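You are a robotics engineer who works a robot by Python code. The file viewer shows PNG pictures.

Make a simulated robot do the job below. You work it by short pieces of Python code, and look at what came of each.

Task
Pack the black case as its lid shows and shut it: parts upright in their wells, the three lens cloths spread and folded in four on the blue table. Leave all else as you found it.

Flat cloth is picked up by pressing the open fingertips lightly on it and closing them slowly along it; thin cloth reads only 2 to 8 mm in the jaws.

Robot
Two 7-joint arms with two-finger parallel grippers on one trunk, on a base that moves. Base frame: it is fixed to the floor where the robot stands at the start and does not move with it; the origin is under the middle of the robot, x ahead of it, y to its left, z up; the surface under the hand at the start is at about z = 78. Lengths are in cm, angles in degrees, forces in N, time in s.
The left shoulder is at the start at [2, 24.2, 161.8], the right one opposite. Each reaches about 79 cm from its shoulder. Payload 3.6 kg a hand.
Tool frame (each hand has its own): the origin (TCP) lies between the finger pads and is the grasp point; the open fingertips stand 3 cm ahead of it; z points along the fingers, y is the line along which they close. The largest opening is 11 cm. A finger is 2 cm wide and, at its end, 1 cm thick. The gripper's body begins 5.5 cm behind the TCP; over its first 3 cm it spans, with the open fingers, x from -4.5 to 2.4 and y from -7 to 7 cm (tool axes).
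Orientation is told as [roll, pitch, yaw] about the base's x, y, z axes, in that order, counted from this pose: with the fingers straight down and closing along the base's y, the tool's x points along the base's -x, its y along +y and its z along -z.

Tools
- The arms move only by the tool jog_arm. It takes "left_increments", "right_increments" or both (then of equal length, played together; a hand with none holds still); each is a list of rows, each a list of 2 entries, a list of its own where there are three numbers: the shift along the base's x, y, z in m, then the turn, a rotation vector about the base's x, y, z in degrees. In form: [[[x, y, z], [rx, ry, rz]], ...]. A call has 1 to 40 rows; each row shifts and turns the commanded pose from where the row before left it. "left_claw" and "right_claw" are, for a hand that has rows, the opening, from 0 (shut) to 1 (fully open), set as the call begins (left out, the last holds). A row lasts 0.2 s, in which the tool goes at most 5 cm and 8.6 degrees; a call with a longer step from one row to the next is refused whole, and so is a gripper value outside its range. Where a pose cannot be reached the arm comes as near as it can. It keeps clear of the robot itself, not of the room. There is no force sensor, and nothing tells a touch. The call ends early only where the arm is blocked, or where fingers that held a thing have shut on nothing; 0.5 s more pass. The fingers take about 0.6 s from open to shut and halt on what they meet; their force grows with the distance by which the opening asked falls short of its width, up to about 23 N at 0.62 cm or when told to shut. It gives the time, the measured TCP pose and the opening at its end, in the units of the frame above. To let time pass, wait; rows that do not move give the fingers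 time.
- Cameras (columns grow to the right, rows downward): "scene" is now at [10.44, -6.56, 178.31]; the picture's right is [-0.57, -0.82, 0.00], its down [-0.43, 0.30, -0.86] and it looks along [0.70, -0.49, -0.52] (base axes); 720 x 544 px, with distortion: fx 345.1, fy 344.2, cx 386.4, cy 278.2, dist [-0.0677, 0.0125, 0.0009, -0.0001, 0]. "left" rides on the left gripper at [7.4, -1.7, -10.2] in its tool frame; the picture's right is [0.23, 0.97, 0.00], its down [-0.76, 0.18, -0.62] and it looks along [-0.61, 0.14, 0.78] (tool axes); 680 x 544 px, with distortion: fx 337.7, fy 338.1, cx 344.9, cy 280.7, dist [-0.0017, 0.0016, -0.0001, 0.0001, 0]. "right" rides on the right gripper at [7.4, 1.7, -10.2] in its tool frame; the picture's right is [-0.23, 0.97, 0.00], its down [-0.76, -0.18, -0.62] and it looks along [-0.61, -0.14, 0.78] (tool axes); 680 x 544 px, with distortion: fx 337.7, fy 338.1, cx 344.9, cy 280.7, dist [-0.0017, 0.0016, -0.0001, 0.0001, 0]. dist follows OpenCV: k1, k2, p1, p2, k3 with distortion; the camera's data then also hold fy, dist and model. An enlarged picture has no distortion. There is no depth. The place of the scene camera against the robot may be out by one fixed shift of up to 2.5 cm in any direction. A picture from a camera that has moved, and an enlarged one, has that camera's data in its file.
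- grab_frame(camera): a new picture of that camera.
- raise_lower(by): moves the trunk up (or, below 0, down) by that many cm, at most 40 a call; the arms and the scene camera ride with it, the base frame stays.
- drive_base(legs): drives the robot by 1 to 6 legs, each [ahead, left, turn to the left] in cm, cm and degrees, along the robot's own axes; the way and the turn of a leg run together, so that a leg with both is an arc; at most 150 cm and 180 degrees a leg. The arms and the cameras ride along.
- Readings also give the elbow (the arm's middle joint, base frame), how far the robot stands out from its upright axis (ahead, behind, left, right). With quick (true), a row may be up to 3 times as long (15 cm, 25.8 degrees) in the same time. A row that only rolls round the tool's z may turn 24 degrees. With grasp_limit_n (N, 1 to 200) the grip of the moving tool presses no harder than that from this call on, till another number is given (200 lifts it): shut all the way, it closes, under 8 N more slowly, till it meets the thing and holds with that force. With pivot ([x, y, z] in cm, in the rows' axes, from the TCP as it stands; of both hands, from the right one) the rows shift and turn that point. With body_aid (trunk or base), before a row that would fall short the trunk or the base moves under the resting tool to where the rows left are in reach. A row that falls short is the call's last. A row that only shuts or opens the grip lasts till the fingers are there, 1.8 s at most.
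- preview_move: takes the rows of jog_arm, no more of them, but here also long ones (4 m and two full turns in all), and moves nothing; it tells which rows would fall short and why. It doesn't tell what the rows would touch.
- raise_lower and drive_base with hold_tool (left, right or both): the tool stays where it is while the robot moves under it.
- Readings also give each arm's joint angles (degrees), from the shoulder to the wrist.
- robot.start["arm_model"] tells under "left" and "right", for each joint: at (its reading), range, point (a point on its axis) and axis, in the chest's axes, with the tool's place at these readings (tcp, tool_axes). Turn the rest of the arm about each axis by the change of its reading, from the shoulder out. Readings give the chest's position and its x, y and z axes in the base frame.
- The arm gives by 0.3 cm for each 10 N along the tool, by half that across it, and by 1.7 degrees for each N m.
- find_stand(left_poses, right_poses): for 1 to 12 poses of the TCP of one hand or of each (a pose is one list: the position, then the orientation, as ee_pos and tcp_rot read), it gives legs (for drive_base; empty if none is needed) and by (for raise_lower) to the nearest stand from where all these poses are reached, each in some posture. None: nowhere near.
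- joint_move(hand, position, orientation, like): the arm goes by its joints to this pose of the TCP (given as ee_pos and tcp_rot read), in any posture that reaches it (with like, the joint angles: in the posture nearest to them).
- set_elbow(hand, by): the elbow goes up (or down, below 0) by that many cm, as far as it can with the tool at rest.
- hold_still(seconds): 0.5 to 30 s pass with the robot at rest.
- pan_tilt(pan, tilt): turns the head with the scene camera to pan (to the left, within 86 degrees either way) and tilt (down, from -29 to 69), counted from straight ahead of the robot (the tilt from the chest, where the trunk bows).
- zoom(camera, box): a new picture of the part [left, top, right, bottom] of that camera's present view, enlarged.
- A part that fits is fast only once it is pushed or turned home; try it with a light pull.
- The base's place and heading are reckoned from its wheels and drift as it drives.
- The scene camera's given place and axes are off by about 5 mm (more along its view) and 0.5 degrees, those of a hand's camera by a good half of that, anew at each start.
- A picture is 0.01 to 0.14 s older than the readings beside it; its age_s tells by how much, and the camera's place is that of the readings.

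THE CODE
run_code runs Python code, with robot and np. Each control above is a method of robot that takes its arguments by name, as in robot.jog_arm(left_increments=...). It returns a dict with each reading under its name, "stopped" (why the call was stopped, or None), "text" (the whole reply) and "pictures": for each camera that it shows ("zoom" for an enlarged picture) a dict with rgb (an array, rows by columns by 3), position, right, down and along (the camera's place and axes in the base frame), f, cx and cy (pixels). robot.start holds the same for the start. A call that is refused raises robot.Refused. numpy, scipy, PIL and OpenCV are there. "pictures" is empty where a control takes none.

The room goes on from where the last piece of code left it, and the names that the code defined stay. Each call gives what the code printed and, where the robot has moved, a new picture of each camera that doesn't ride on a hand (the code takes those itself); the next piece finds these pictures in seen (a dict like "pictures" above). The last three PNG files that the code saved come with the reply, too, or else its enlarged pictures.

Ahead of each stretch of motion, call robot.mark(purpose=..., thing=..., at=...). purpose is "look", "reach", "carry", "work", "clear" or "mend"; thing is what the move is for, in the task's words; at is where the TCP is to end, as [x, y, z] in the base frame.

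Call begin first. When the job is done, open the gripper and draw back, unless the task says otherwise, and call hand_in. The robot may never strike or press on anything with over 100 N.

Request:
begin()

```text
The code runs in /workdir/runs/start0.
time: 0.0
left_ee_pos: [34.78, -1.08, 114.76]
left_tcp_rot: [0.4, -0.1, -0.3]
left_width: 11.0
left_joint angles: [18.3, -6.3, -43.5, 79.2, 48.4, -119.6, 84.5]
left_elbow: [13.7, 18.68, 133.31]
right_ee_pos: [28.87, -35.76, 114.75]
right_tcp_rot: [-0.2, 0.2, -0.2]
right_width: 11.0
right_joint angles: [10.4, 61.2, -47.0, 106.8, 73.9, -82.8, 63.0]
right_elbow: [7.0, -50.5, 145.6]
trunk travel left (down, up): [-73.1, 3.2]
robot x, y, heading: [0.09, -0.16, -0.1]
stands out: [40.0, 27.0, 30.0, 58.0]
chest position: [0.04, -0.04, 161.81]
chest axes: [[1.0, 0.0, -0.0005], [0.0, 1.0, 0.0002], [0.0005, -0.0002, 1.0]]
head pan, tilt: [-34.8, 31.2]
at 0 s; pictures: scene
```

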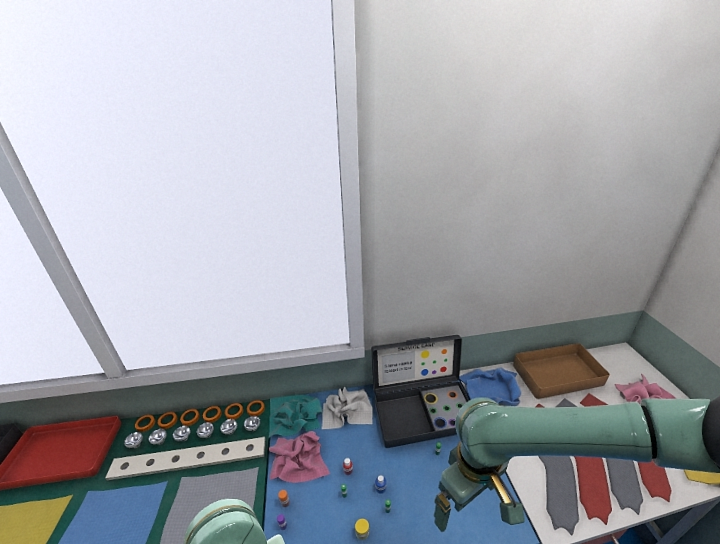

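```python
import json
print(robot.start.keys())
for k,v in robot.start.items():
    if k not in('pictures','text'): print(k,v)
p=robot.start['pictures']['scene']
print({k:v for k,v in p.items() if k!='rgb'})
z=robot.zoom(camera='scene',box=[355,325,495,460])
print({k:v for k,v in z['pictures']['zoom'].items() if k!='rgb'})
z=robot.zoom(camera='scene',box=[250,370,480,544])
```

```text
dict_keys(['stopped', 'text', 'time', 'left_ee_pos', 'left_tcp_rot', 'left_width', 'left_joint angles', 'left_elbow', 'right_ee_pos', 'right_tcp_rot', 'right_width', 'right_joint angles', 'right_elbow', 'trunk travel left (down, up)', 'robot x, y, heading', 'stands out', 'chest position', 'chest axes', 'head pan, tilt', 'pictures', 'arm_model'])
stopped None
time 0.0
left_ee_pos [34.78, -1.08, 114.76]
left_tcp_rot [0.4, -0.1, -0.3]
left_width 11.0
left_joint angles [18.3, -6.3, -43.5, 79.2, 48.4, -119.6, 84.5]
left_elbow [13.7, 18.68, 133.31]
right_ee_pos [28.87, -35.76, 114.75]
right_tcp_rot [-0.2, 0.2, -0.2]
right_width 11.0
right_joint angles [10.4, 61.2, -47.0, 106.8, 73.9, -82.8, 63.0]
right_elbow [7.0, -50.5, 145.6]
trunk travel left (down, up) [-73.1, 3.2]
robot x, y, heading [0.09, -0.16, -0.1]
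stands out [40.0, 27.0, 30.0, 58.0]
chest position [0.04, -0.04, 161.81]
chest axes [[1.0, 0.0, -0.0005], [0.0, 1.0, 0.0002], [0.0005, -0.0002, 1.0]]
head pan, tilt [-34.8, 31.2]
arm_model {'left': {'at': [18.3, -6.34, -43.49, 79.21, 48.41, -119.6, 84.53], 'range': [[-66.0, 170.0], [-23.0, 147.0], [-147.0, 147.0], [2.0, 144.0], [-164.0, 164.0], [-164.0, 164.0], [-172.0, 172.0]], 'point': [[1.96, 17.4, 0.02], [1.96, 24.2, 0.02], [4.88, 23.17, -8.81], [13.64, 18.76, -28.54], [20.73, 12.43, -30.32], [34.67, -1.13, -28.0], [34.68, -1.1, -33.5]], 'axis': [[0.0, -1.0, 0.0002], [0.9493, 0.0001, 0.3143], [-0.3124, 0.1106, 0.9435], [-0.6786, -0.721, -0.1401], [-0.7115, 0.6926, -0.1183], [-0.864, -0.0806, 0.497], [-0.0032, -0.006, 1.0]], 'slides': [False, False, False, False, False, False, False], 'tcp': [34.73, -1.02, -47.0], 'tool_axes': [[-1.0, 0.0057, -0.0031], [0.0057, 1.0, 0.006], [0.0032, 0.006, -1.0]]}, 'right': {'at': [10.44, 61.24, -47.0, 106.8, 73.92, -82.79, 63.05], 'range': [[-66.0, 170.0], [-23.0, 147.0], [-147.0, 147.0], [2.0, 144.0], [-164.0, 164.0], [-164.0, 164.0], [-172.0, 172.0]], 'point': [[1.96, -17.33, 0.03], [1.96, -24.14, 0.03], [2.78, -32.34, -4.4], [6.98, -50.47, -16.2], [14.59, -47.18, -21.16], [28.85, -35.62, -27.99], [28.84, -35.64, -33.49]], 'axis': [[0.0, -1.0, 0.0002], [-0.9834, 0.0, -0.1814], [0.0873, -0.8768, -0.473], [0.6107, -0.328, 0.7207], [0.7282, 0.5902, -0.3485], [0.7695, -0.3972, -0.5001], [-0.0022, -0.0045, -1.0]], 'slides': [False, False, False, False, False, False, False], 'tcp': [28.81, -35.7, -46.99], 'tool_axes': [[-1.0, 0.0032, 0.0022], [0.0032, 1.0, -0.0045], [-0.0022, -0.0045, -1.0]]}}
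{'position': array([ 10.44,  -6.56, 178.31]), 'right': array([-0.5709, -0.821 ,  0.    ]), 'down': array([-0.4254,  0.2958, -0.8553]), 'along': array([ 0.7022, -0.4883, -0.5181]), 'f': 345.1, 'cx': 386.4, 'cy': 278.2, 'fy': 344.2, 'dist': array([-0.0677,  0.0125,  0.0009, -0.0001,  0.    ]), 'model': 'radial', 'age_s': 0.052}
{'position': array([ 10.44,  -6.56, 178.31]), 'right': array([-0.5709, -0.821 ,  0.    ]), 'down': array([-0.4254,  0.2958, -0.8553]), 'along': array([ 0.7022, -0.4883, -0.5181]), 'f': 1350.5, 'cx': 204.6, 'cy': -184.0, 'age_s': 0.052}
at 0 s; pictures: 002_zoom.png, 003_zoom.png
```

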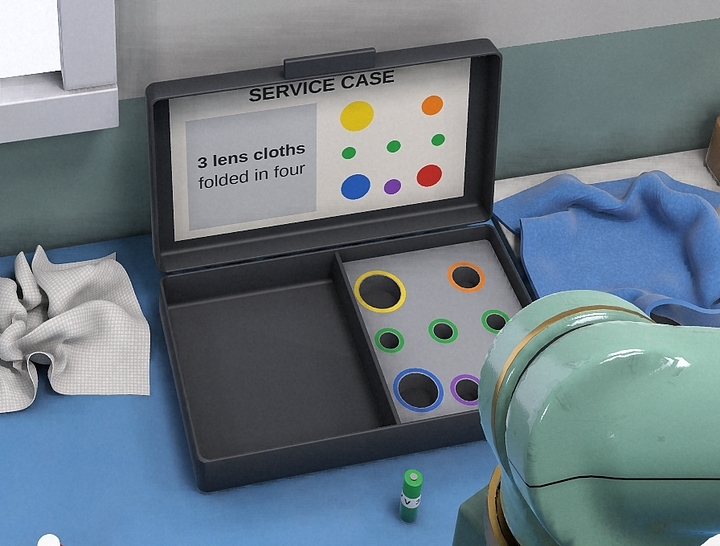

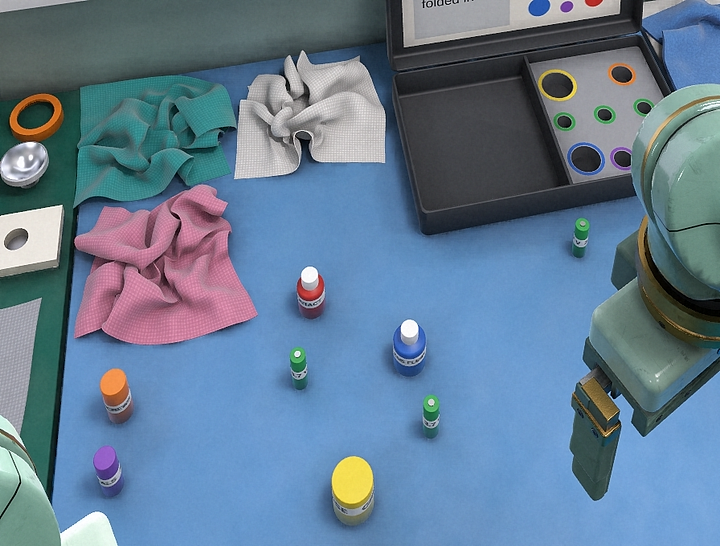

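```python
import cv2, numpy as np
from PIL import Image, ImageDraw
from scipy.spatial.transform import Rotation as Rot
np.set_printoptions(precision=2,suppress=True,linewidth=160)
def KD(p):
    K=np.array([[p['f'],0,p['cx']],[0,p.get('fy',p['f']),p['cy']],[0,0,1.]])
    D=np.array(p.get('dist',np.zeros(5)),float)
    return K,D
def ray(p,uv):
    K,D=KD(p)
    uv=np.array(uv,float).reshape(-1,1,2)
    n=cv2.undistortPoints(uv,K,D).reshape(-1,2)
    d=n[:,:1]*p['right']+n[:,1:]*p['down']+p['along']
    return d/np.linalg.norm(d,axis=1,keepdims=True)
def onz(p,uv,z):
    d=ray(p,uv); o=np.array(p['position'])
    t=(z-o[2])/d[:,2]
    r=o+d*t[:,None]
    return r[0] if len(r)==1 else r
def proj(p,P):
    K,D=KD(p)
    P=np.array(P,float).reshape(-1,3)-p['position']
    C=np.stack([P@p['right'],P@p['down'],P@p['along']],1)
    uv,_=cv2.projectPoints(C,np.zeros(3),np.zeros(3),K,D)
    return uv.reshape(-1,2)
def tri(obs):
    A=np.zeros((3,3));b=np.zeros(3)
    for p,uv in obs:
        d=ray(p,uv)[0];M=np.eye(3)-np.outer(d,d);A+=M;b+=M@p['position']
    X=np.linalg.solve(A,b)
    res=[np.linalg.norm(np.cross(X-p['position'],ray(p,uv)[0])) for p,uv in obs]
    return X,np.array(res)
def save(img,name):
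    Image.fromarray(np.asarray(img).astype(np.uint8)).save(name)
S0=robot.start['pictures']['scene']
for n,uv in dict(caseFL=(385,447),caseBL=(374,398),tabBL=(270,398),tabFL=(265,530),tabR=(507,470),yel=(362,533),pur=(282,527),org=(284,503),gr=(438,452)).items():
    print(n,onz(S0,uv,78))
robot.mark(purpose='look',thing='blue table',at=[34.78,-1.08,114.76])
r=robot.pan_tilt(pan=-30,tilt=62)
print(r['text'])
```

```text
caseFL [ 62.82 -42.45  78.  ]
caseBL [ 80.8  -50.08  78.  ]
tabBL [101.86 -19.13  78.  ]
tabFL [60.82 -3.3  78.  ]
tabR [ 35.67 -67.67  78.  ]
yel [ 46.19 -23.8   78.  ]
pur [59.06 -7.26 78.  ]
org [64.53 -9.97 78.  ]
gr [ 52.01 -54.89  78.  ]
time: 1.4
left_ee_pos: [34.78, -1.08, 114.76]
left_tcp_rot: [0.4, -0.1, -0.3]
left_width: 11.0
left_joint angles: [18.3, -6.3, -43.5, 79.2, 48.4, -119.6, 84.5]
left_elbow: [13.7, 18.68, 133.31]
right_ee_pos: [28.87, -35.76, 114.75]
right_tcp_rot: [-0.2, 0.2, -0.2]
right_width: 11.0
right_joint angles: [10.4, 61.2, -47.0, 106.8, 73.9, -82.8, 63.0]
right_elbow: [7.0, -50.5, 145.6]
trunk travel left (down, up): [-73.1, 3.2]
robot x, y, heading: [0.09, -0.16, -0.1]
stands out: [40.0, 27.0, 30.0, 58.0]
chest position: [0.04, -0.04, 161.81]
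chest axes: [[1.0, 0.0, -0.0005], [0.0, 1.0, 0.0002], [0.0005, -0.0002, 1.0]]
head pan, tilt: [-30.0, 62.0]
at 1 s; pictures: scene
```

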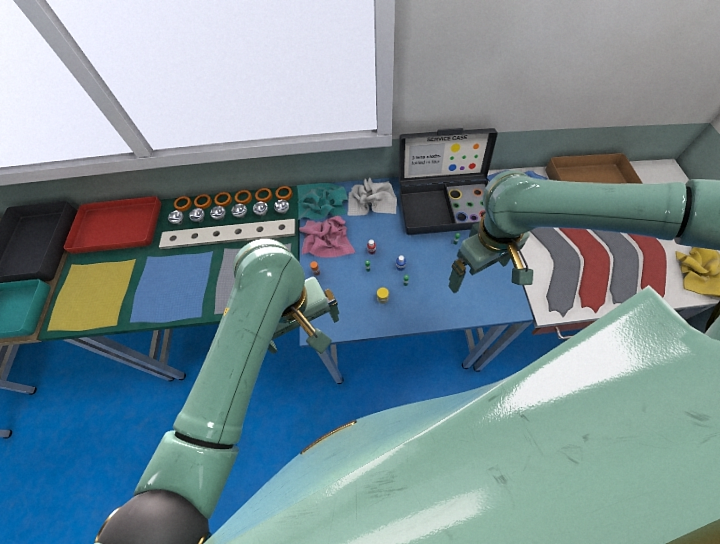

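```python
S1=seen['scene']
print({k:v for k,v in S1.items() if k!='rgb'})
for n,uv in dict(tabBL=(298,185),tabFL=(300,344),tabFR=(533,321),tabR=(517,262),caseFL=(406,235)).items():
    print(n,onz(S1,uv,78))
z=robot.zoom(camera='scene',box=[280,160,560,370]); Z1=z['pictures']['zoom']
L0=robot.grab_frame(camera='left')['pictures']['left']
R0=robot.grab_frame(camera='right')['pictures']['right']
save(Z1['rgb'],'a.png');save(L0['rgb'],'b.png');save(R0['rgb'],'c.png')
print({k:v for k,v in L0.items() if k!='rgb'})
print({k:v for k,v in R0.items() if k!='rgb'})
```

```text
{'position': array([  7.79,  -3.92, 173.03]), 'right': array([-0.5 , -0.87, -0.  ]), 'down': array([-0.76,  0.44, -0.47]), 'along': array([ 0.41, -0.23, -0.88]), 'f': 345.1, 'cx': 386.4, 'cy': 278.2, 'fy': 344.2, 'dist': array([-0.07,  0.01,  0.  , -0.  ,  0.  ]), 'model': 'radial', 'age_s': 0.044}
tabBL [101.73 -20.51  78.  ]
tabFL [45.48  2.74 78.  ]
tabFR [ 17.44 -59.63  78.  ]
tabR [ 35.66 -68.76  78.  ]
caseFL [ 62.56 -43.11  78.  ]
{'position': array([ 27.41,  -2.87, 125.02]), 'right': array([-0.22,  0.98,  0.01]), 'down': array([0.76, 0.17, 0.63]), 'along': array([ 0.61,  0.14, -0.78]), 'f': 337.7, 'cx': 344.9, 'cy': 280.7, 'fy': 338.1, 'dist': array([-0.,  0., -0.,  0.,  0.]), 'model': 'radial', 'age_s': 0.037}
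{'position': array([ 21.59, -33.93, 125.04]), 'right': array([ 0.23,  0.97, -0.01]), 'down': array([ 0.76, -0.18,  0.62]), 'along': array([ 0.6 , -0.15, -0.78]), 'f': 337.7, 'cx': 344.9, 'cy': 280.7, 'fy': 338.1, 'dist': array([-0.,  0., -0.,  0.,  0.]), 'model': 'radial', 'age_s': 0.043}
at 1 s; pictures: a.png, b.png, c.png
```

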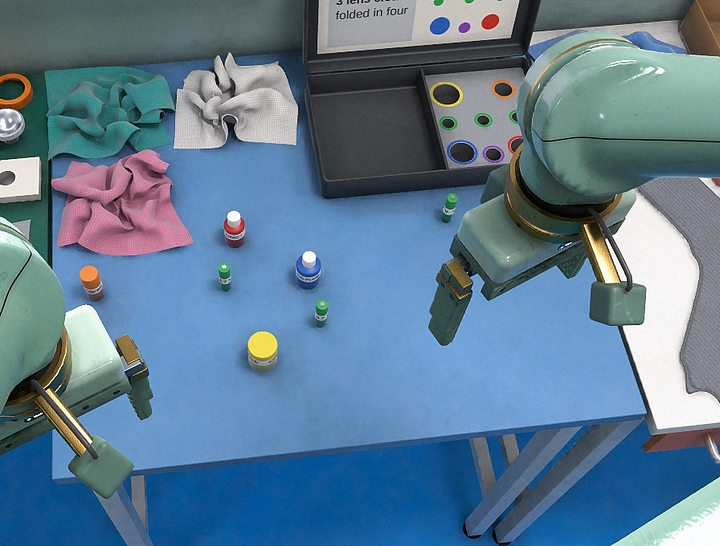

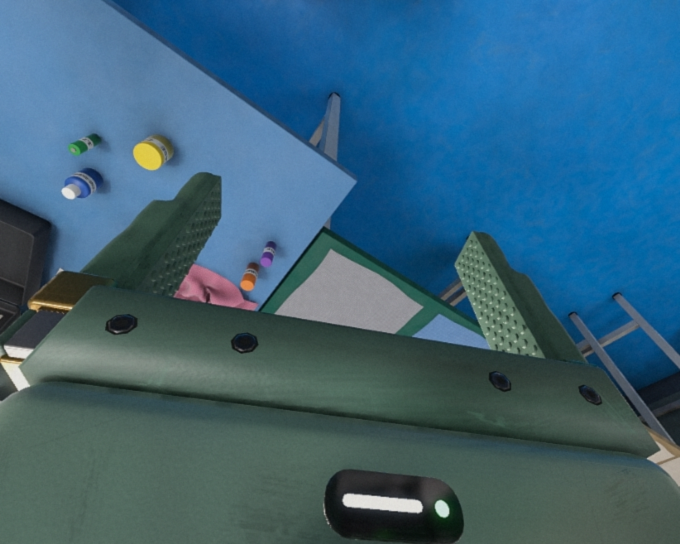

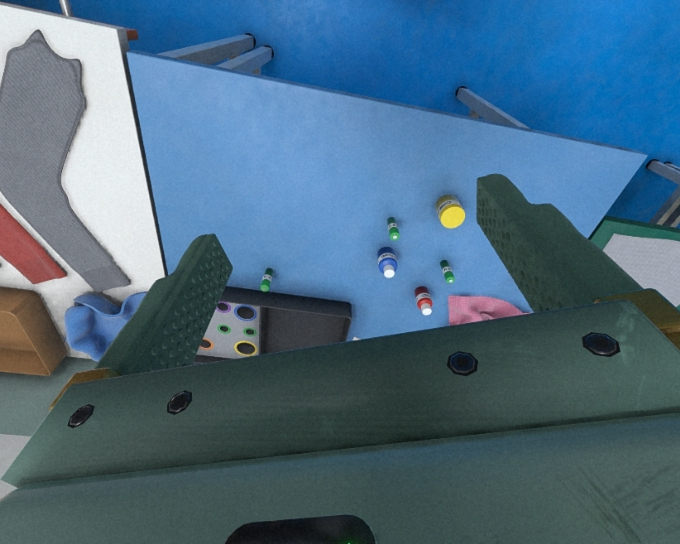

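```python
Za=robot.zoom(camera='scene',box=[290,170,410,262])['pictures']['zoom']
Zb=robot.zoom(camera='right',box=[365,180,485,325])['pictures']['zoom']
Zc=robot.zoom(camera='scene',box=[300,225,430,320])['pictures']['zoom']
for Z in (Za,Zb,Zc): print(Z['rgb'].shape,Z['f'])
```

```text
(546, 720, 3) 2014.6
(545, 680, 3) 1270.8
(546, 720, 3) 1901.4
at 1 s; pictures: 009_zoom.png, 010_zoom.png, 011_zoom.png
```

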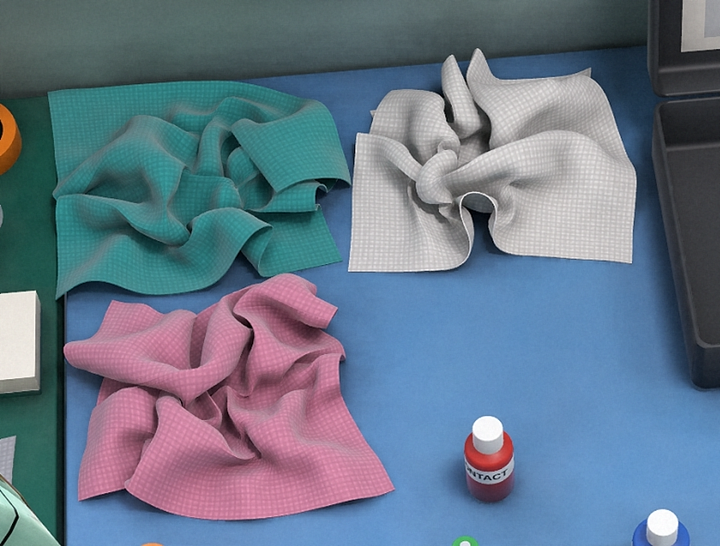

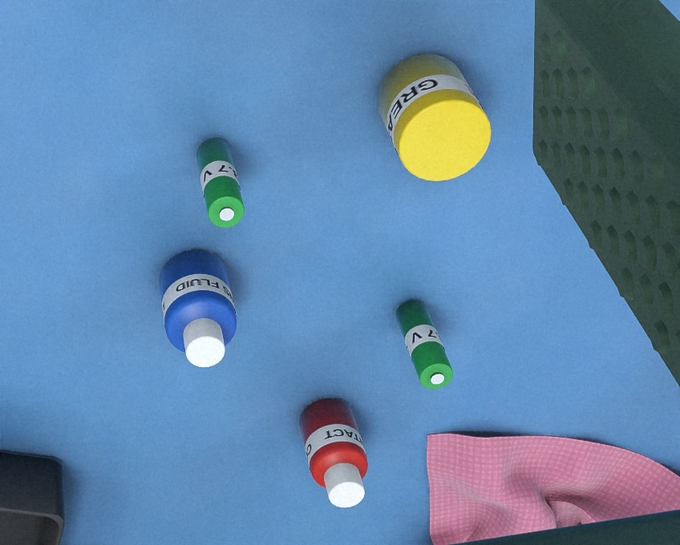

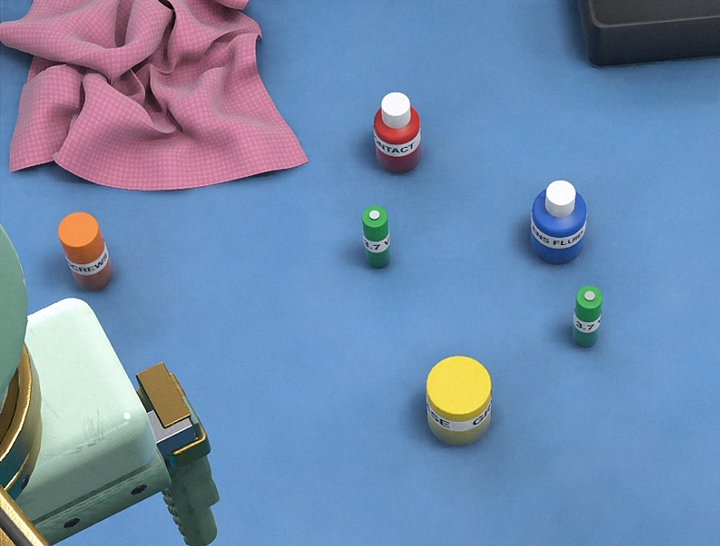

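```python
Zl=robot.zoom(camera='left',box=[50,115,190,215])['pictures']['zoom']
Zl2=robot.zoom(camera='left',box=[215,160,375,310])['pictures']['zoom']
tops=dict(yel=((459,385),(443,135)),g1=((590,296),(226,214)),g2=((374.5,215),(437,378)),blue=((561,192),(205,348)),red=((396,104),(346,491)))
for n,(a,b) in tops.items():
    print(n,*tri([(Zc,a),(Zb,b)]))
print('pink corner',*tri([(Zc,(308,161)),(Zb,(428,435))]))
print('table FL',*tri([(L0,(356,181)),(R0,(647,154))]), *tri([(L0,(356,181)),(R0,(647,154)),(Z1,(53,481))]))
print('table FR',*tri([(R0,(128,53)),(Z1,(645,414))]))
```

```text
yel [ 46.   -24.72  82.98] [0.29 0.29]
g1 [ 46.28 -32.9   84.91] [0.34 0.34]
g2 [ 56.67 -25.6   84.03] [0.22 0.22]
blue [ 52.1  -34.64  85.33] [0.12 0.12]
red [ 62.   -29.88  84.48] [0.05 0.05]
pink corner [ 64.52 -25.17  79.01] [0.15 0.15]
table FL [46.35  3.37 76.83] [0.04 0.04] [45.9   3.17 77.07] [0.33 0.34 0.63]
table FR [ 18.8  -64.84  68.93] [0.33 0.33]
at 1 s; pictures: 012_zoom.png, 013_zoom.png
```

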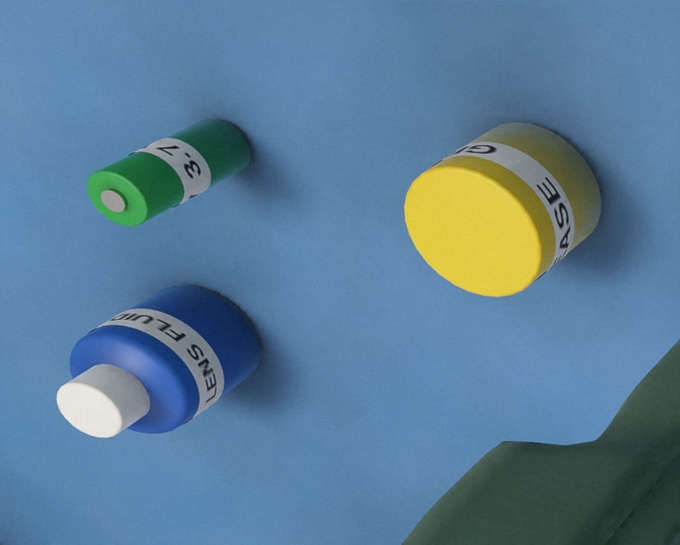

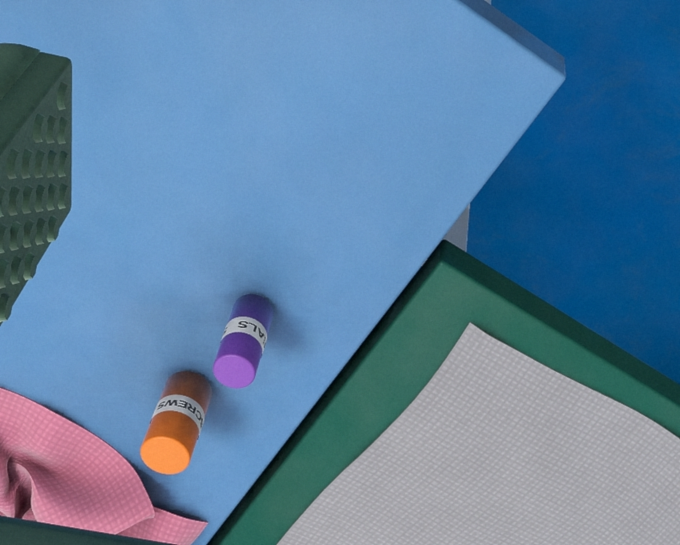

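```python
pts={}
for n,a,b,c in [('yel',(472,228),(443,135),(459,385)),('g1',(113,201),(226,214),(590,296)),('blue',(89,410),(205,348),(561,192))]:
    X,res=tri([(Zl,a),(Zb,b)]); pts[n]=X
    d=ray(Zc,c)[0]; e=(X-Zc['position']); e=e-d*(e@d)
    print(n,X,res,'scene off',e)
X,res=tri([(Zl2,(566,79)),(R0,(646,155))]);print(X,res)
d=ray(Z1,(53,480))[0]; e=(X-Zc['position']); e=e-d*(e@d);print(e)
print(onz(R0,[(128,53),(646,155),(165,280)],77.7))
print(onz(Zl2,[(566,79),(210,543)],77.7))
th=-23.5
for z in (80,):
  for poses in ([[98,-20,80,0,0,th]],[[90,-30,80,0,0,th],[50,-20,80,0,0,th]]):
    print(robot.find_stand(left_poses=poses)['text'])
```

```text
yel [ 47.48 -24.31  80.82] [0.1 0.1] scene off [0.8  0.82 0.15]
g1 [ 48.53 -32.93  81.56] [0.17 0.17] scene off [1.06 0.91 0.16]
blue [ 54.56 -34.74  82.08] [0.14 0.14] scene off [0.88 0.98 0.1 ]
[46.65  3.62 76.38] [0.09 0.09]
[0.9  0.52 0.39]
[[ 19.31 -59.71  77.7 ]
 [ 46.06   2.6   77.7 ]
 [ 50.64 -74.24  77.7 ]]
[[46.04  3.45 77.7 ]
 [74.9  -8.73 77.7 ]]
legs: [[22.5, -22.5, 0.0], [0.0, 0.0, -60.0]]
by: -50.0
legs: [[22.5, -22.5, 0.0], [0.0, 0.0, -90.0]]
by: -40.0
at 1 s; pictures: scene
```

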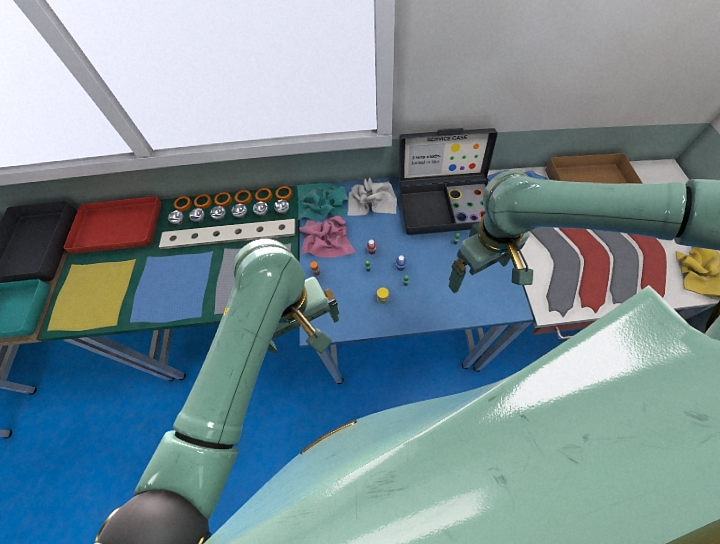

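```python
for x in (45,50,55,60,65,70,75,80,90):
    r=robot.find_stand(left_poses=[[x,20,80,0,0,0]],right_poses=[[x,-20,80,0,0,0]])
    print(x,r.get('legs'),r.get('by'))
r=robot.preview_move(left_increments=[[[0.3,0.2,-0.35],[0,0,0]]]);print(r['text'])
r=robot.preview_move(left_increments=[[[0.4,0.2,-0.35],[0,0,0]]]);print(r['text'])
Zt=robot.zoom(camera='scene',box=[270,290,560,410])
```

```text
45 [] -40.0
50 [] -50.0
55 [] -50.0
60 [] -60.0
65 [] -70.0
70 [[15.0, 0.0, 0.0]] -50.0
75 [[15.0, 0.0, 0.0]] -60.0
80 [[15.0, 7.5, 0.0]] -70.0
90 [[52.5, 30.0, 0.0]] -50.0
left hand would fall short: row 1 (row 1: the arm is stretched; short by 34.7 cm and 0.0 degrees; the last pose is in reach with the trunk moved by -55.0 cm; with body_aid the robot looks for a place from which the rows are in reach)
left hand would fall short: row 1 (row 1: the arm is stretched; short by 42.1 cm and 0.0 degrees; the last pose is in reach with the trunk moved by -65.0 cm; with body_aid the robot looks for a place from which the rows are in reach)
at 1 s; pictures: scene, 028_zoom.png
```

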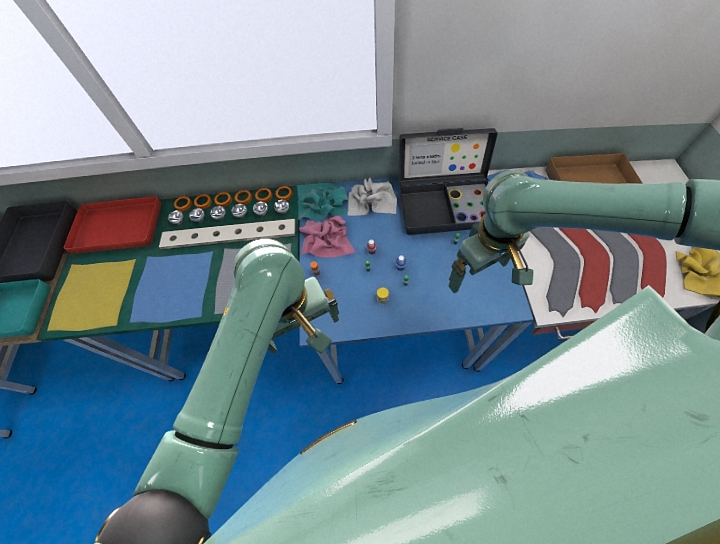

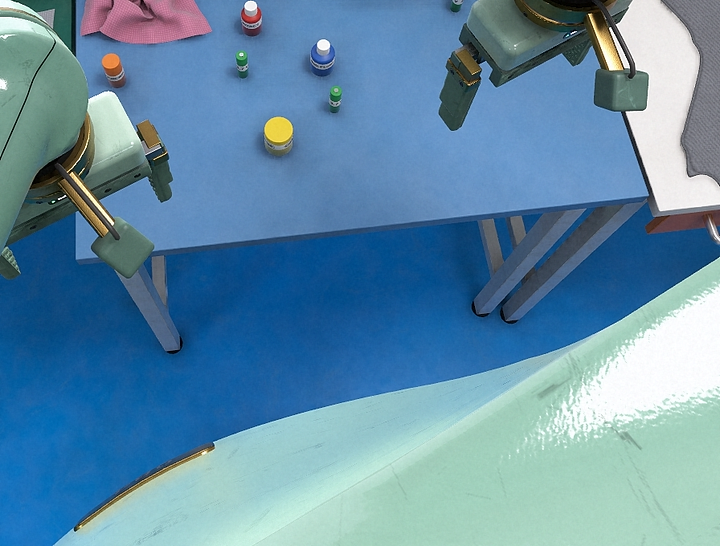

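```python
Zt=Zt['pictures']['zoom']
TH=-23.0
def Rz(a): return Rot.from_euler('z',a,degrees=True).as_matrix()
RW=Rz(TH)
def W(P): return np.array(P,float)@RW      # base->work
def B(P): return np.array(P,float)@RW.T    # work->base
print(W(onz(Zt,[(174,346),(481,309),(510,316)],0)))
print(W(onz(L0,[(334,95)],0)), W(onz(R0,[(461,92),(266,52),(250,40)],0)))
print(W(onz(R0,[(128,53),(646,155),(165,280)],77)),W(onz(Zl2,[(566,79),(210,543)],77)))
Zq=robot.zoom(camera='left',box=[280,0,560,120])['pictures']['zoom']
print(onz(L0,[(400,0),(350,0),(450,0)],0),onz(L0,[(400,0),(350,0),(450,0)],25))
Zq2=robot.zoom(camera='scene',box=[380,115,520,245])['pictures']['zoom']
```

```text
[[ 45.8   17.92   0.  ]
 [ 45.53 -45.26   0.  ]
 [ 43.41 -50.83   0.  ]]
[45.92 18.58  0.  ] [[ 47.    17.46   0.  ]
 [ 46.76 -45.76   0.  ]
 [ 44.53 -50.61   0.  ]]
[[ 41.23 -47.78  77.  ]
 [ 41.51  21.03  77.  ]
 [ 76.25 -48.93  77.  ]] [[41.25 21.36 77.  ]
 [73.04 21.43 77.  ]]
[[21.8  12.66  0.  ]
 [24.96 -1.25  0.  ]
 [18.65 26.58  0.  ]] [[22.92  9.55 25.  ]
 [25.45 -1.57 25.  ]
 [20.4  20.69 25.  ]]
at 1 s; pictures: 030_zoom.png, 031_zoom.png
```

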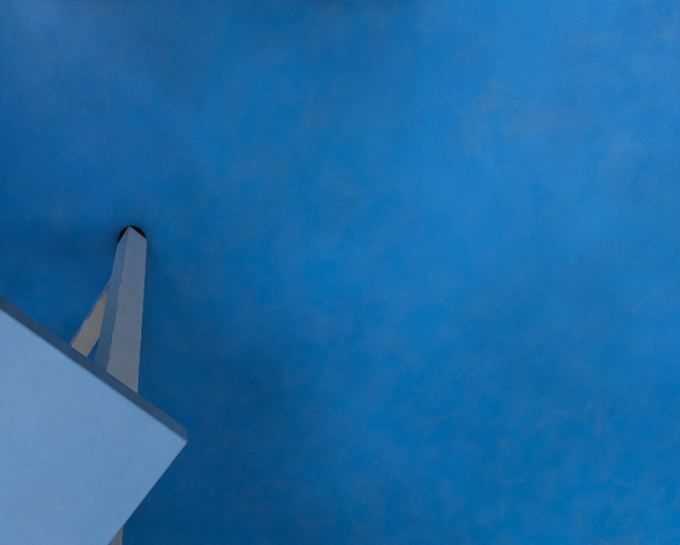

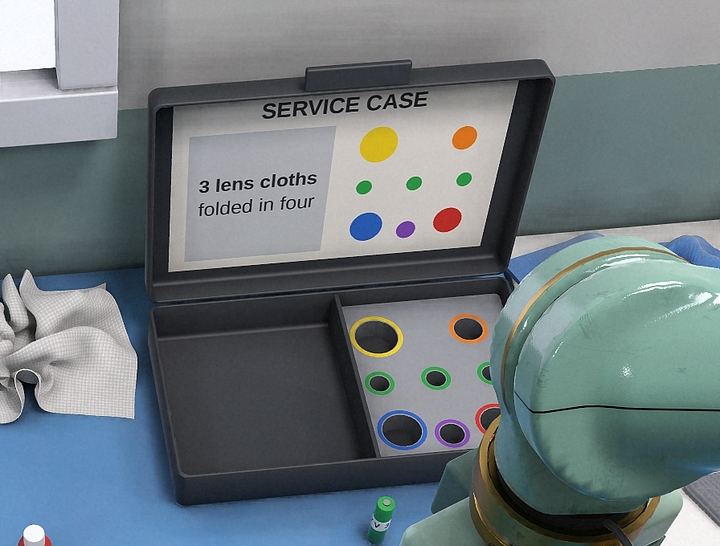

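```python
def show(r,keys=('stopped','time','left_ee_pos','left_tcp_rot','left_width','left_joint angles','left_elbow','right_ee_pos','right_tcp_rot','right_width','right_joint angles','right_elbow','trunk travel left (down, up)','robot x, y, heading','stands out','chest position','chest axes')):
    for k in keys: print(k,r.get(k))
robot.mark(purpose='reach',thing='parts',at=[28.9,-35.8,99.8])
r=robot.raise_lower(by=-15); show(r,('stopped','chest position','stands out','left_ee_pos','right_ee_pos'))
r=robot.raise_lower(by=-35,hold_tool='both'); show(r); LAST=r
```

```text
stopped None
chest position [0.35, -0.02, 146.78]
stands out [40.0, 27.0, 30.0, 59.0]
left_ee_pos [34.76, -1.08, 99.83]
right_ee_pos [28.85, -35.79, 99.84]
stopped None
time 4.5
left_ee_pos [34.78, -1.1, 99.77]
left_tcp_rot [0.4, -0.1, -0.3]
left_width 11.0
left_joint angles [18.1, -6.5, -43.2, 80.7, 48.7, -121.2, 85.3]
left_elbow [13.59, 18.69, 117.81]
right_ee_pos [28.84, -35.78, 99.79]
right_tcp_rot [-0.2, 0.2, -0.2]
right_width 11.0
right_joint angles [13.8, 63.4, -51.3, 108.1, 74.2, -80.8, 64.4]
right_elbow [7.8, -51.11, 131.31]
trunk travel left (down, up) [-57.8, 18.5]
robot x, y, heading [0.09, -0.16, -0.1]
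stands out [40.0, 27.0, 30.0, 59.0]
chest position [0.41, -0.04, 146.48]
chest axes [[0.9999, 0.0, -0.0103], [0.0, 1.0, 0.0003], [0.0103, -0.0003, 0.9999]]
at 5 s; pictures: scene
```

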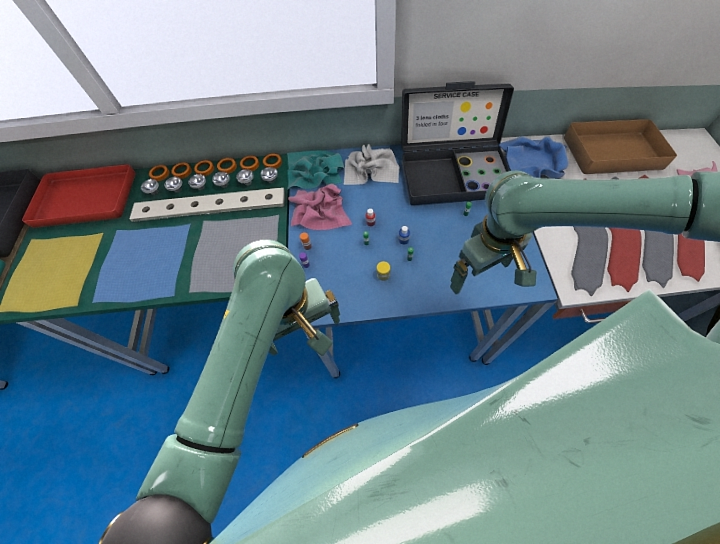

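```python
print(LAST['text']); print([k for k in LAST.keys()])
S2=seen['scene']
Zk=robot.zoom(camera='scene',box=[392,75,532,215])['pictures']['zoom']
```

```text
time: 4.5
left_ee_pos: [34.78, -1.1, 99.77]
left_tcp_rot: [0.4, -0.1, -0.3]
left_width: 11.0
left_joint angles: [18.1, -6.5, -43.2, 80.7, 48.7, -121.2, 85.3]
left_elbow: [13.59, 18.69, 117.81]
left hand out of reach, approached as far as the arm can: row 1
right_ee_pos: [28.84, -35.78, 99.79]
right_tcp_rot: [-0.2, 0.2, -0.2]
right_width: 11.0
right_joint angles: [13.8, 63.4, -51.3, 108.1, 74.2, -80.8, 64.4]
right_elbow: [7.8, -51.11, 131.31]
trunk travel left (down, up): [-57.8, 18.5]
robot x, y, heading: [0.09, -0.16, -0.1]
stands out: [40.0, 27.0, 30.0, 59.0]
chest position: [0.41, -0.04, 146.48]
chest axes: [[0.9999, 0.0, -0.0103], [0.0, 1.0, 0.0003], [0.0103, -0.0003, 0.9999]]
head pan, tilt: [-30.0, 62.0]
['stopped', 'text', 'time', 'left_ee_pos', 'left_tcp_rot', 'left_width', 'left_joint angles', 'left_elbow', 'left hand out of reach, approached as far as the arm can', 'right_ee_pos', 'right_tcp_rot', 'right_width', 'right_joint angles', 'right_elbow', 'trunk travel left (down, up)', 'robot x, y, heading', 'stands out', 'chest position', 'chest axes', 'head pan, tilt', 'pictures']
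at 5 s; pictures: 035_zoom.png
```

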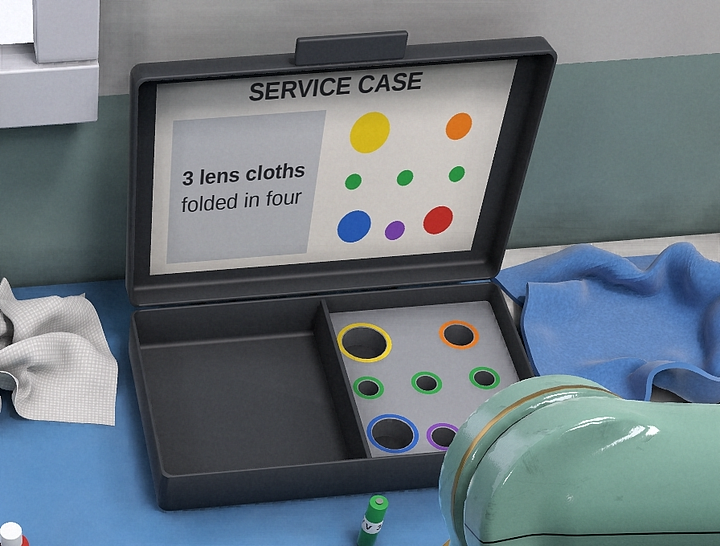

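```python
AM=robot.start['arm_model']
def fk(hand,q,full=False):
    m=AM[hand]; R=np.eye(3); t=np.zeros(3); pts=[];axs=[]
    for i in range(7):
        a=np.array(m['axis'][i],float);a/=np.linalg.norm(a);p=np.array(m['point'][i])
        pts.append(R@p+t);axs.append(R@a)
        Ri=Rot.from_rotvec(a*np.radians(q[i]-m['at'][i])).as_matrix()
        t=R@(p-Ri@p)+t; R=R@Ri
    P=R@np.array(m['tcp'])+t; T=R@np.array(m['tool_axes']).T
    return (P,T,np.array(pts),np.array(axs)) if full else (P,T)
T0=np.diag([-1.,1,-1])
def rpy2R(rpy): return Rot.from_euler('xyz',rpy,degrees=True).as_matrix()@T0
def R2rpy(R): return Rot.from_matrix(R@T0).as_euler('xyz',degrees=True)
def chest(r): return np.array(r['chest position']),np.array(r['chest axes']).T
for h in('left','right'):
    c,C=chest(LAST);P,T,pts_,_=fk(h,LAST[h+'_joint angles'],True)
    print(c+C@P,R2rpy(C@T),c+C@pts_[3]); 
    print(np.linalg.norm(pts_[3]-pts_[1]),np.linalg.norm(pts_[5]-pts_[3]),np.linalg.norm(P-pts_[5]))
for rows in ([[[0,0,0.35],[0,0,0]]],[[[0,0.25,0.1],[0,0,0]],[[0,0,0.25],[0,0,0]]],[[[0.08,0.25,0.3],[0,-35,0]]]):
    print(robot.preview_move(left_increments=rows)['text'])
print(robot.preview_move(right_increments=[[[0,0,0.35],[0,0,0]]])['text'])
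```

```text
[34.73 -1.12 99.85] [ 0.28 -0.12 -0.36] [ 13.66  18.65 117.78]
31.331926764827095 28.95107625077178 19.00041313383069
[ 28.84 -35.72  99.84] [-0.22  0.16 -0.18] [  7.81 -51.06 131.32]
31.33501519165739 28.94517861553476 19.000210528826486
every row is in reach
every row is in reach
every row is in reach
every row is in reach
at 5 s; pictures: scene
```

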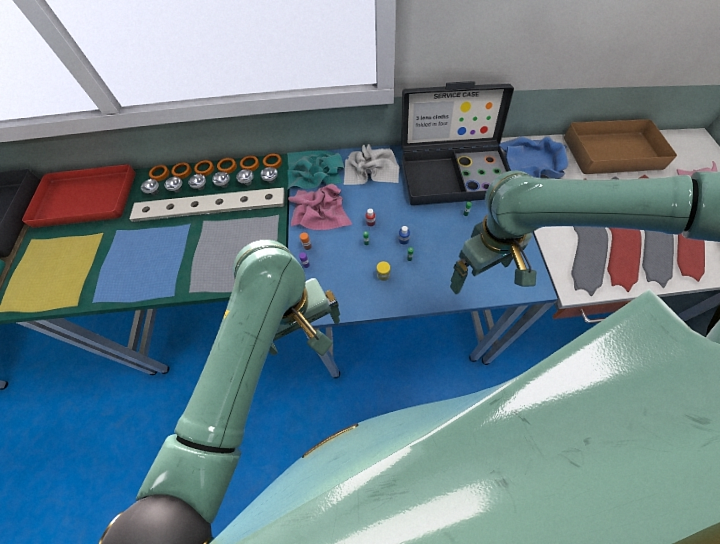

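```python
from scipy.spatial.transform import Slerp
def pose(h,r=None):
    r=r or LAST
    return np.array(r[h+'_ee_pos'],float),rpy2R(r[h+'_tcp_rot'])
def track(P0,R0_,wps,n=None,v=4.0,w=7.5,blend=2.0,ease=True):
    """wps: list of (P,R) base frame. returns dense path + cost"""
    Ps=[np.array(P0,float)];Rs=[R0_]
    for P,R in wps:
        Ps.append(Ps[-1] if P is None else np.array(P,float));Rs.append(Rs[-1] if R is None else R)
    cs=[0]
    for i in range(1,len(Ps)):
        a=np.degrees(Rot.from_matrix(Rs[i]@Rs[i-1].T).magnitude())
        cs.append(cs[-1]+max(np.linalg.norm(Ps[i]-Ps[i-1])/v,a/w,1e-3))
    return np.array(Ps),Rs,np.array(cs)
def sample(tr,n,ease=True):
    Ps,Rs,cs=tr
    t=np.linspace(0,1,n+1)
    if ease and n>=4:
        vel=np.ones(n);vel[0]=0.5;vel[-1]=0.35
        if n>=6: vel[-2]=0.75
        t=np.r_[0,np.cumsum(vel)]/vel.sum()
    s=np.clip(t*cs[-1],0,cs[-1])
    P=np.stack([np.interp(s,cs,Ps[:,k]) for k in range(3)],1)
    R=Slerp(cs,Rot.from_matrix(np.array(Rs)))(s)
    return P,R
def torows(P,R):
    return [[list(map(float,(P[i+1]-P[i])/100)),list(map(float,(R[i+1]*R[i].inv()).as_rotvec(degrees=True)))] for i in range(len(P)-1)]
def mkrows(left=None,right=None,v=4.0,w=7.5,n=None,start=None):
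    trs={}
    for h,wps in(('left',left),('right',right)):
        if wps is not None:
            P0,R0_=(start or {}).get(h) or pose(h)
            trs[h]=track(P0,R0_,wps,v=v,w=w)
    c=max(t[2][-1] for t in trs.values())
    if n is None:
        n=int(np.ceil(c)); 
        if n>=3: n=int(np.ceil(c+1.4))
    return {h+'_increments':torows(*sample(t,max(n,1))) for h,t in trs.items()}
def brief(r,hs=('left','right')):
    ex=[l for l in r['text'].split('\n') if not any(l.startswith(k) for k in('time','left_','right_','trunk travel','robot x','stands','chest','head'))]
    if r.get('stopped') or ex: print('!!',r.get('stopped'),ex)
    for h in hs:
        P,R=pose(h,r)
        print(h,'W',W(P),'rpyW',R2rpy(RW.T@R).round(1),'w',r[h+'_width'],'q',r[h+'_joint angles'],'elb',W(r[h+'_elbow']).round(0))
def jog(rows,quiet=False,**kw):
    global LAST
    n=len(next(iter(rows.values())))
    for i in range(0,n,40):
        r=robot.jog_arm(**{k:v[i:i+40] for k,v in rows.items()},**kw); LAST=r
        if r.get('stopped') or 'out of reach' in r['text']: break
    if not quiet: brief(r,[k.split('_')[0] for k in rows])
    return r
def go(left=None,right=None,v=4.0,w=7.5,n=None,quiet=False,**kw):
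    return jog(mkrows(left,right,v,w,n),quiet,**kw)
def prev(left=None,right=None,**kw):
    rows=mkrows(left,right,**kw)
    n=len(next(iter(rows.values())))
    if n>40: rows=mkrows(left,right,n=40)
    t=robot.preview_move(**rows)['text'];print(t);return t
robot.mark(purpose='reach',thing='parts (arms to working posture)',at=[38,26,104])
go(left=[([38,26,104],rpy2R([0,0,0]))])
r=robot.raise_lower(by=-35,hold_tool='both'); LAST=r; print(r['text'])
```

```text
!! None ["left joints allow a turn about the tool's z of: [250.0, -120.0]"]
left W [ 24.77  38.82 104.06] rpyW [ 0.2  0.1 22.8] w 11.0 q [12.0, 21.9, -17.3, 101.2, 73.6, -132.8, 69.4] elb [ -4.  36. 118.]
time: 11.2
left_ee_pos: [38.0, 26.05, 104.05]
left_tcp_rot: [-0.1, -0.3, -0.1]
left_width: 11.0
left_joint angles: [65.9, 56.0, -45.6, 128.8, 148.6, -150.4, 127.3]
left_elbow: [24.21, 48.91, 111.59]
right_ee_pos: [28.91, -35.71, 99.78]
right_tcp_rot: [-0.1, 0.0, -0.4]
right_width: 11.0
right_joint angles: [35.9, 96.8, -33.9, 142.6, 119.3, -98.5, 79.6]
right_elbow: [8.0, -55.28, 122.9]
right hand out of reach, approached as far as the arm can: row 1
trunk travel left (down, up): [-31.5, 44.8]
robot x, y, heading: [0.09, -0.16, -0.1]
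stands out: [44.0, 27.0, 56.0, 62.0]
chest position: [4.91, 0.01, 120.21]
chest axes: [[0.9909, 0.0, -0.1346], [0.0, 1.0, 0.0], [0.1346, 0.0, 0.9909]]
head pan, tilt: [-30.0, 62.0]
at 11 s; pictures: scene
```

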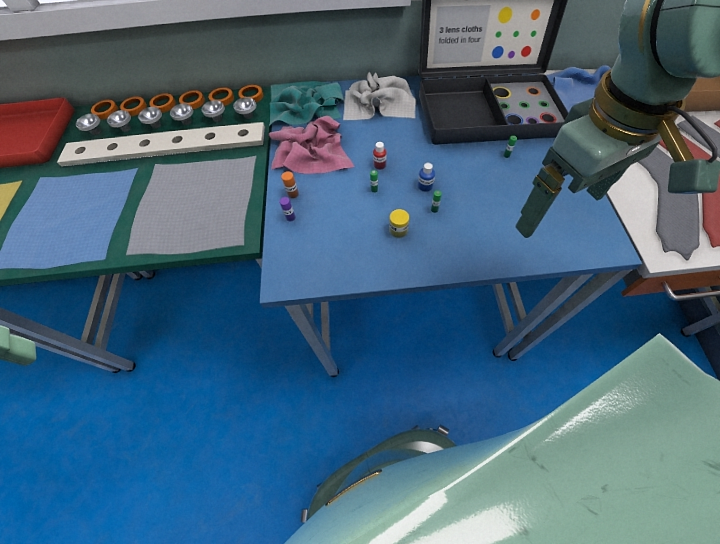

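```python
S3=seen['scene'];print(S3['position'],S3['along'])
for z in (0,20,40,60): print(z,onz(S3,[(415,430),(445,430),(350,465),(305,515)],z).round(0).tolist())
Zk=robot.zoom(camera='scene',box=[280,400,480,544])['pictures']['zoom']
Zcase=robot.zoom(camera='scene',box=[410,40,580,165])['pictures']['zoom']
Zcl=robot.zoom(camera='scene',box=[260,62,430,190])['pictures']['zoom']
```

```text
[ 14.05  -3.89 131.19] [ 0.41 -0.23 -0.88]
0 [[17.0, -17.0, 0.0], [11.0, -26.0, 0.0], [18.0, 8.0, 0.0], [12.0, 27.0, 0.0]]
20 [[16.0, -15.0, 20.0], [12.0, -23.0, 20.0], [18.0, 6.0, 20.0], [13.0, 23.0, 20.0]]
40 [[16.0, -13.0, 40.0], [12.0, -19.0, 40.0], [17.0, 4.0, 40.0], [13.0, 18.0, 40.0]]
60 [[16.0, -11.0, 60.0], [13.0, -16.0, 60.0], [16.0, 2.0, 60.0], [13.0, 13.0, 60.0]]
at 11 s; pictures: 044_zoom.png, 045_zoom.png, 046_zoom.png
```

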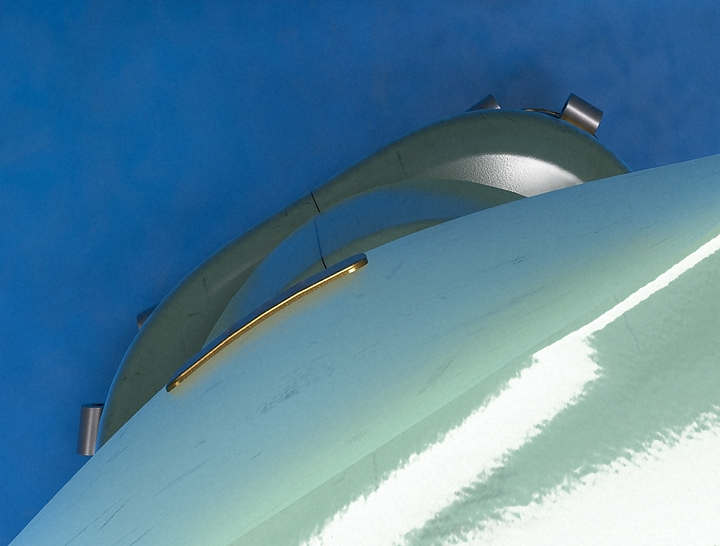

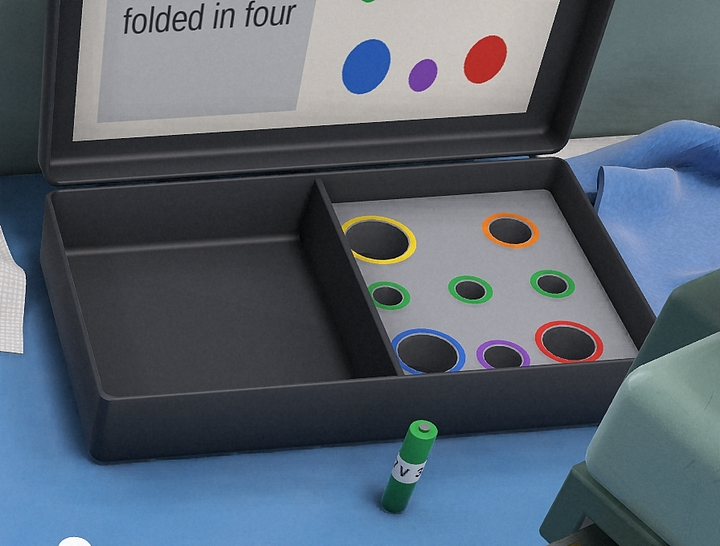

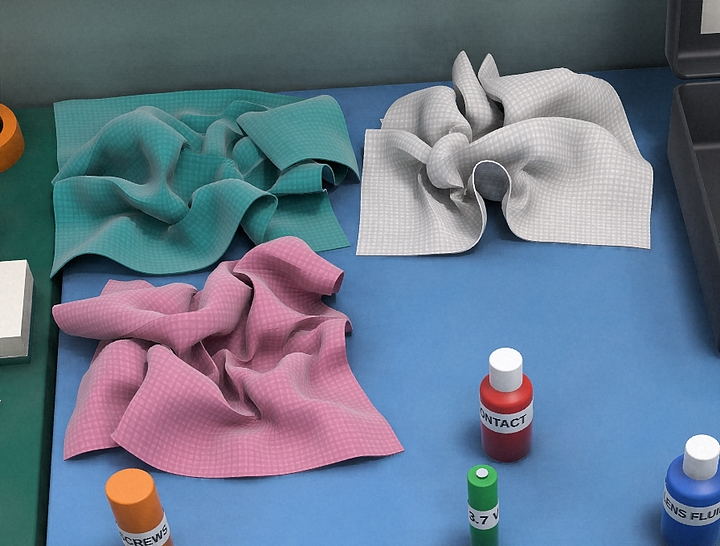

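```python
def leg_to(uv,head=TH):
    x,y,h=LAST['robot x, y, heading']
    d=Rz(-h)@(B([uv[0],uv[1],0])-[x,y,0]); t=np.radians(head-h)
    k=(t/2)/np.sin(t/2) if abs(t)>1e-4 else 1
    d=k*Rz(-np.degrees(t)/2)@d
    return [float(d[0]),float(d[1]),float(head-h)]
leg=leg_to((21.5,-10));print(leg)
robot.mark(purpose='reach',thing='parts (stand at the blue table)',at=list(B([50.4,-45.7,99.8])))
r=robot.drive_base(legs=[leg]);LAST=r;print(r['text'])
r=robot.pan_tilt(pan=0,tilt=45);LAST=r
print(W(list(r['robot x, y, heading'][:2])+[0]))
```

```text
[19.093607240723802, -14.023420398979711, -22.9]
time: 14.1
left_ee_pos: [59.93, -7.25, 104.02]
left_tcp_rot: [-0.1, -0.2, -21.8]
left_width: 11.0
left_joint angles: [65.7, 56.0, -45.5, 128.8, 148.5, -150.4, 127.2]
left_elbow: [55.5, 19.12, 111.59]
right_ee_pos: [28.6, -61.3, 99.76]
right_tcp_rot: [-0.1, 0.1, -22.1]
right_width: 11.0
right_joint angles: [35.8, 96.7, -33.9, 142.5, 119.3, -98.6, 79.7]
right_elbow: [1.89, -71.81, 122.9]
trunk travel left (down, up): [-31.5, 44.8]
robot x, y, heading: [14.58, -17.28, -21.6]
stands out: [44.0, 33.0, 56.0, 62.0]
chest position: [19.52, -19.23, 120.21]
chest axes: [[0.9205, -0.3668, -0.1346], [0.3702, 0.9289, 0.0003], [0.1249, -0.0501, 0.9909]]
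head pan, tilt: [-30.0, 62.0]
[ 20.17 -10.21   0.  ]
at 15 s; pictures: scene
```

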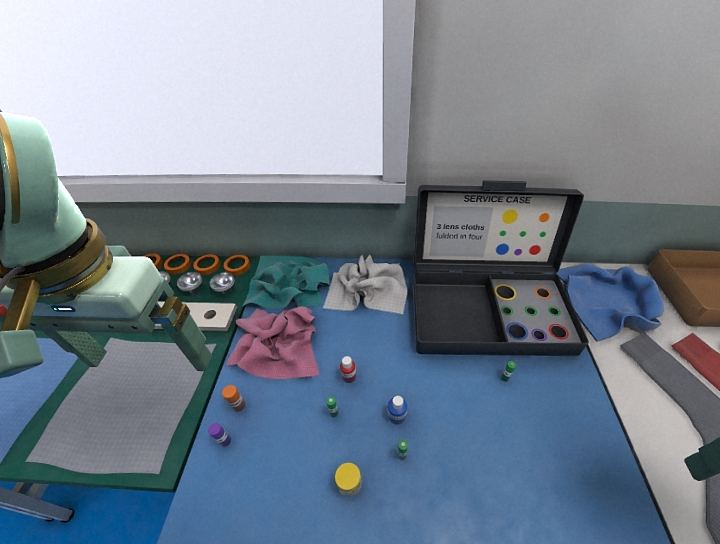

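```python
S4=seen['scene'];print(S4['position'],S4['along'])
def zoom(cam,box): return robot.zoom(camera=cam,box=[int(b) for b in box])['pictures']['zoom']
def grab(cam): return robot.grab_frame(camera=cam)['pictures'][cam]
A_case=zoom('scene',[405,240,595,384])
A_wells=zoom('scene',[475,265,595,356])
A_lid=zoom('scene',[405,165,605,316])
```

```text
[ 31.15 -23.85 133.86] [ 0.66 -0.26 -0.71]
at 15 s; pictures: 050_zoom.png, 051_zoom.png, 052_zoom.png
```

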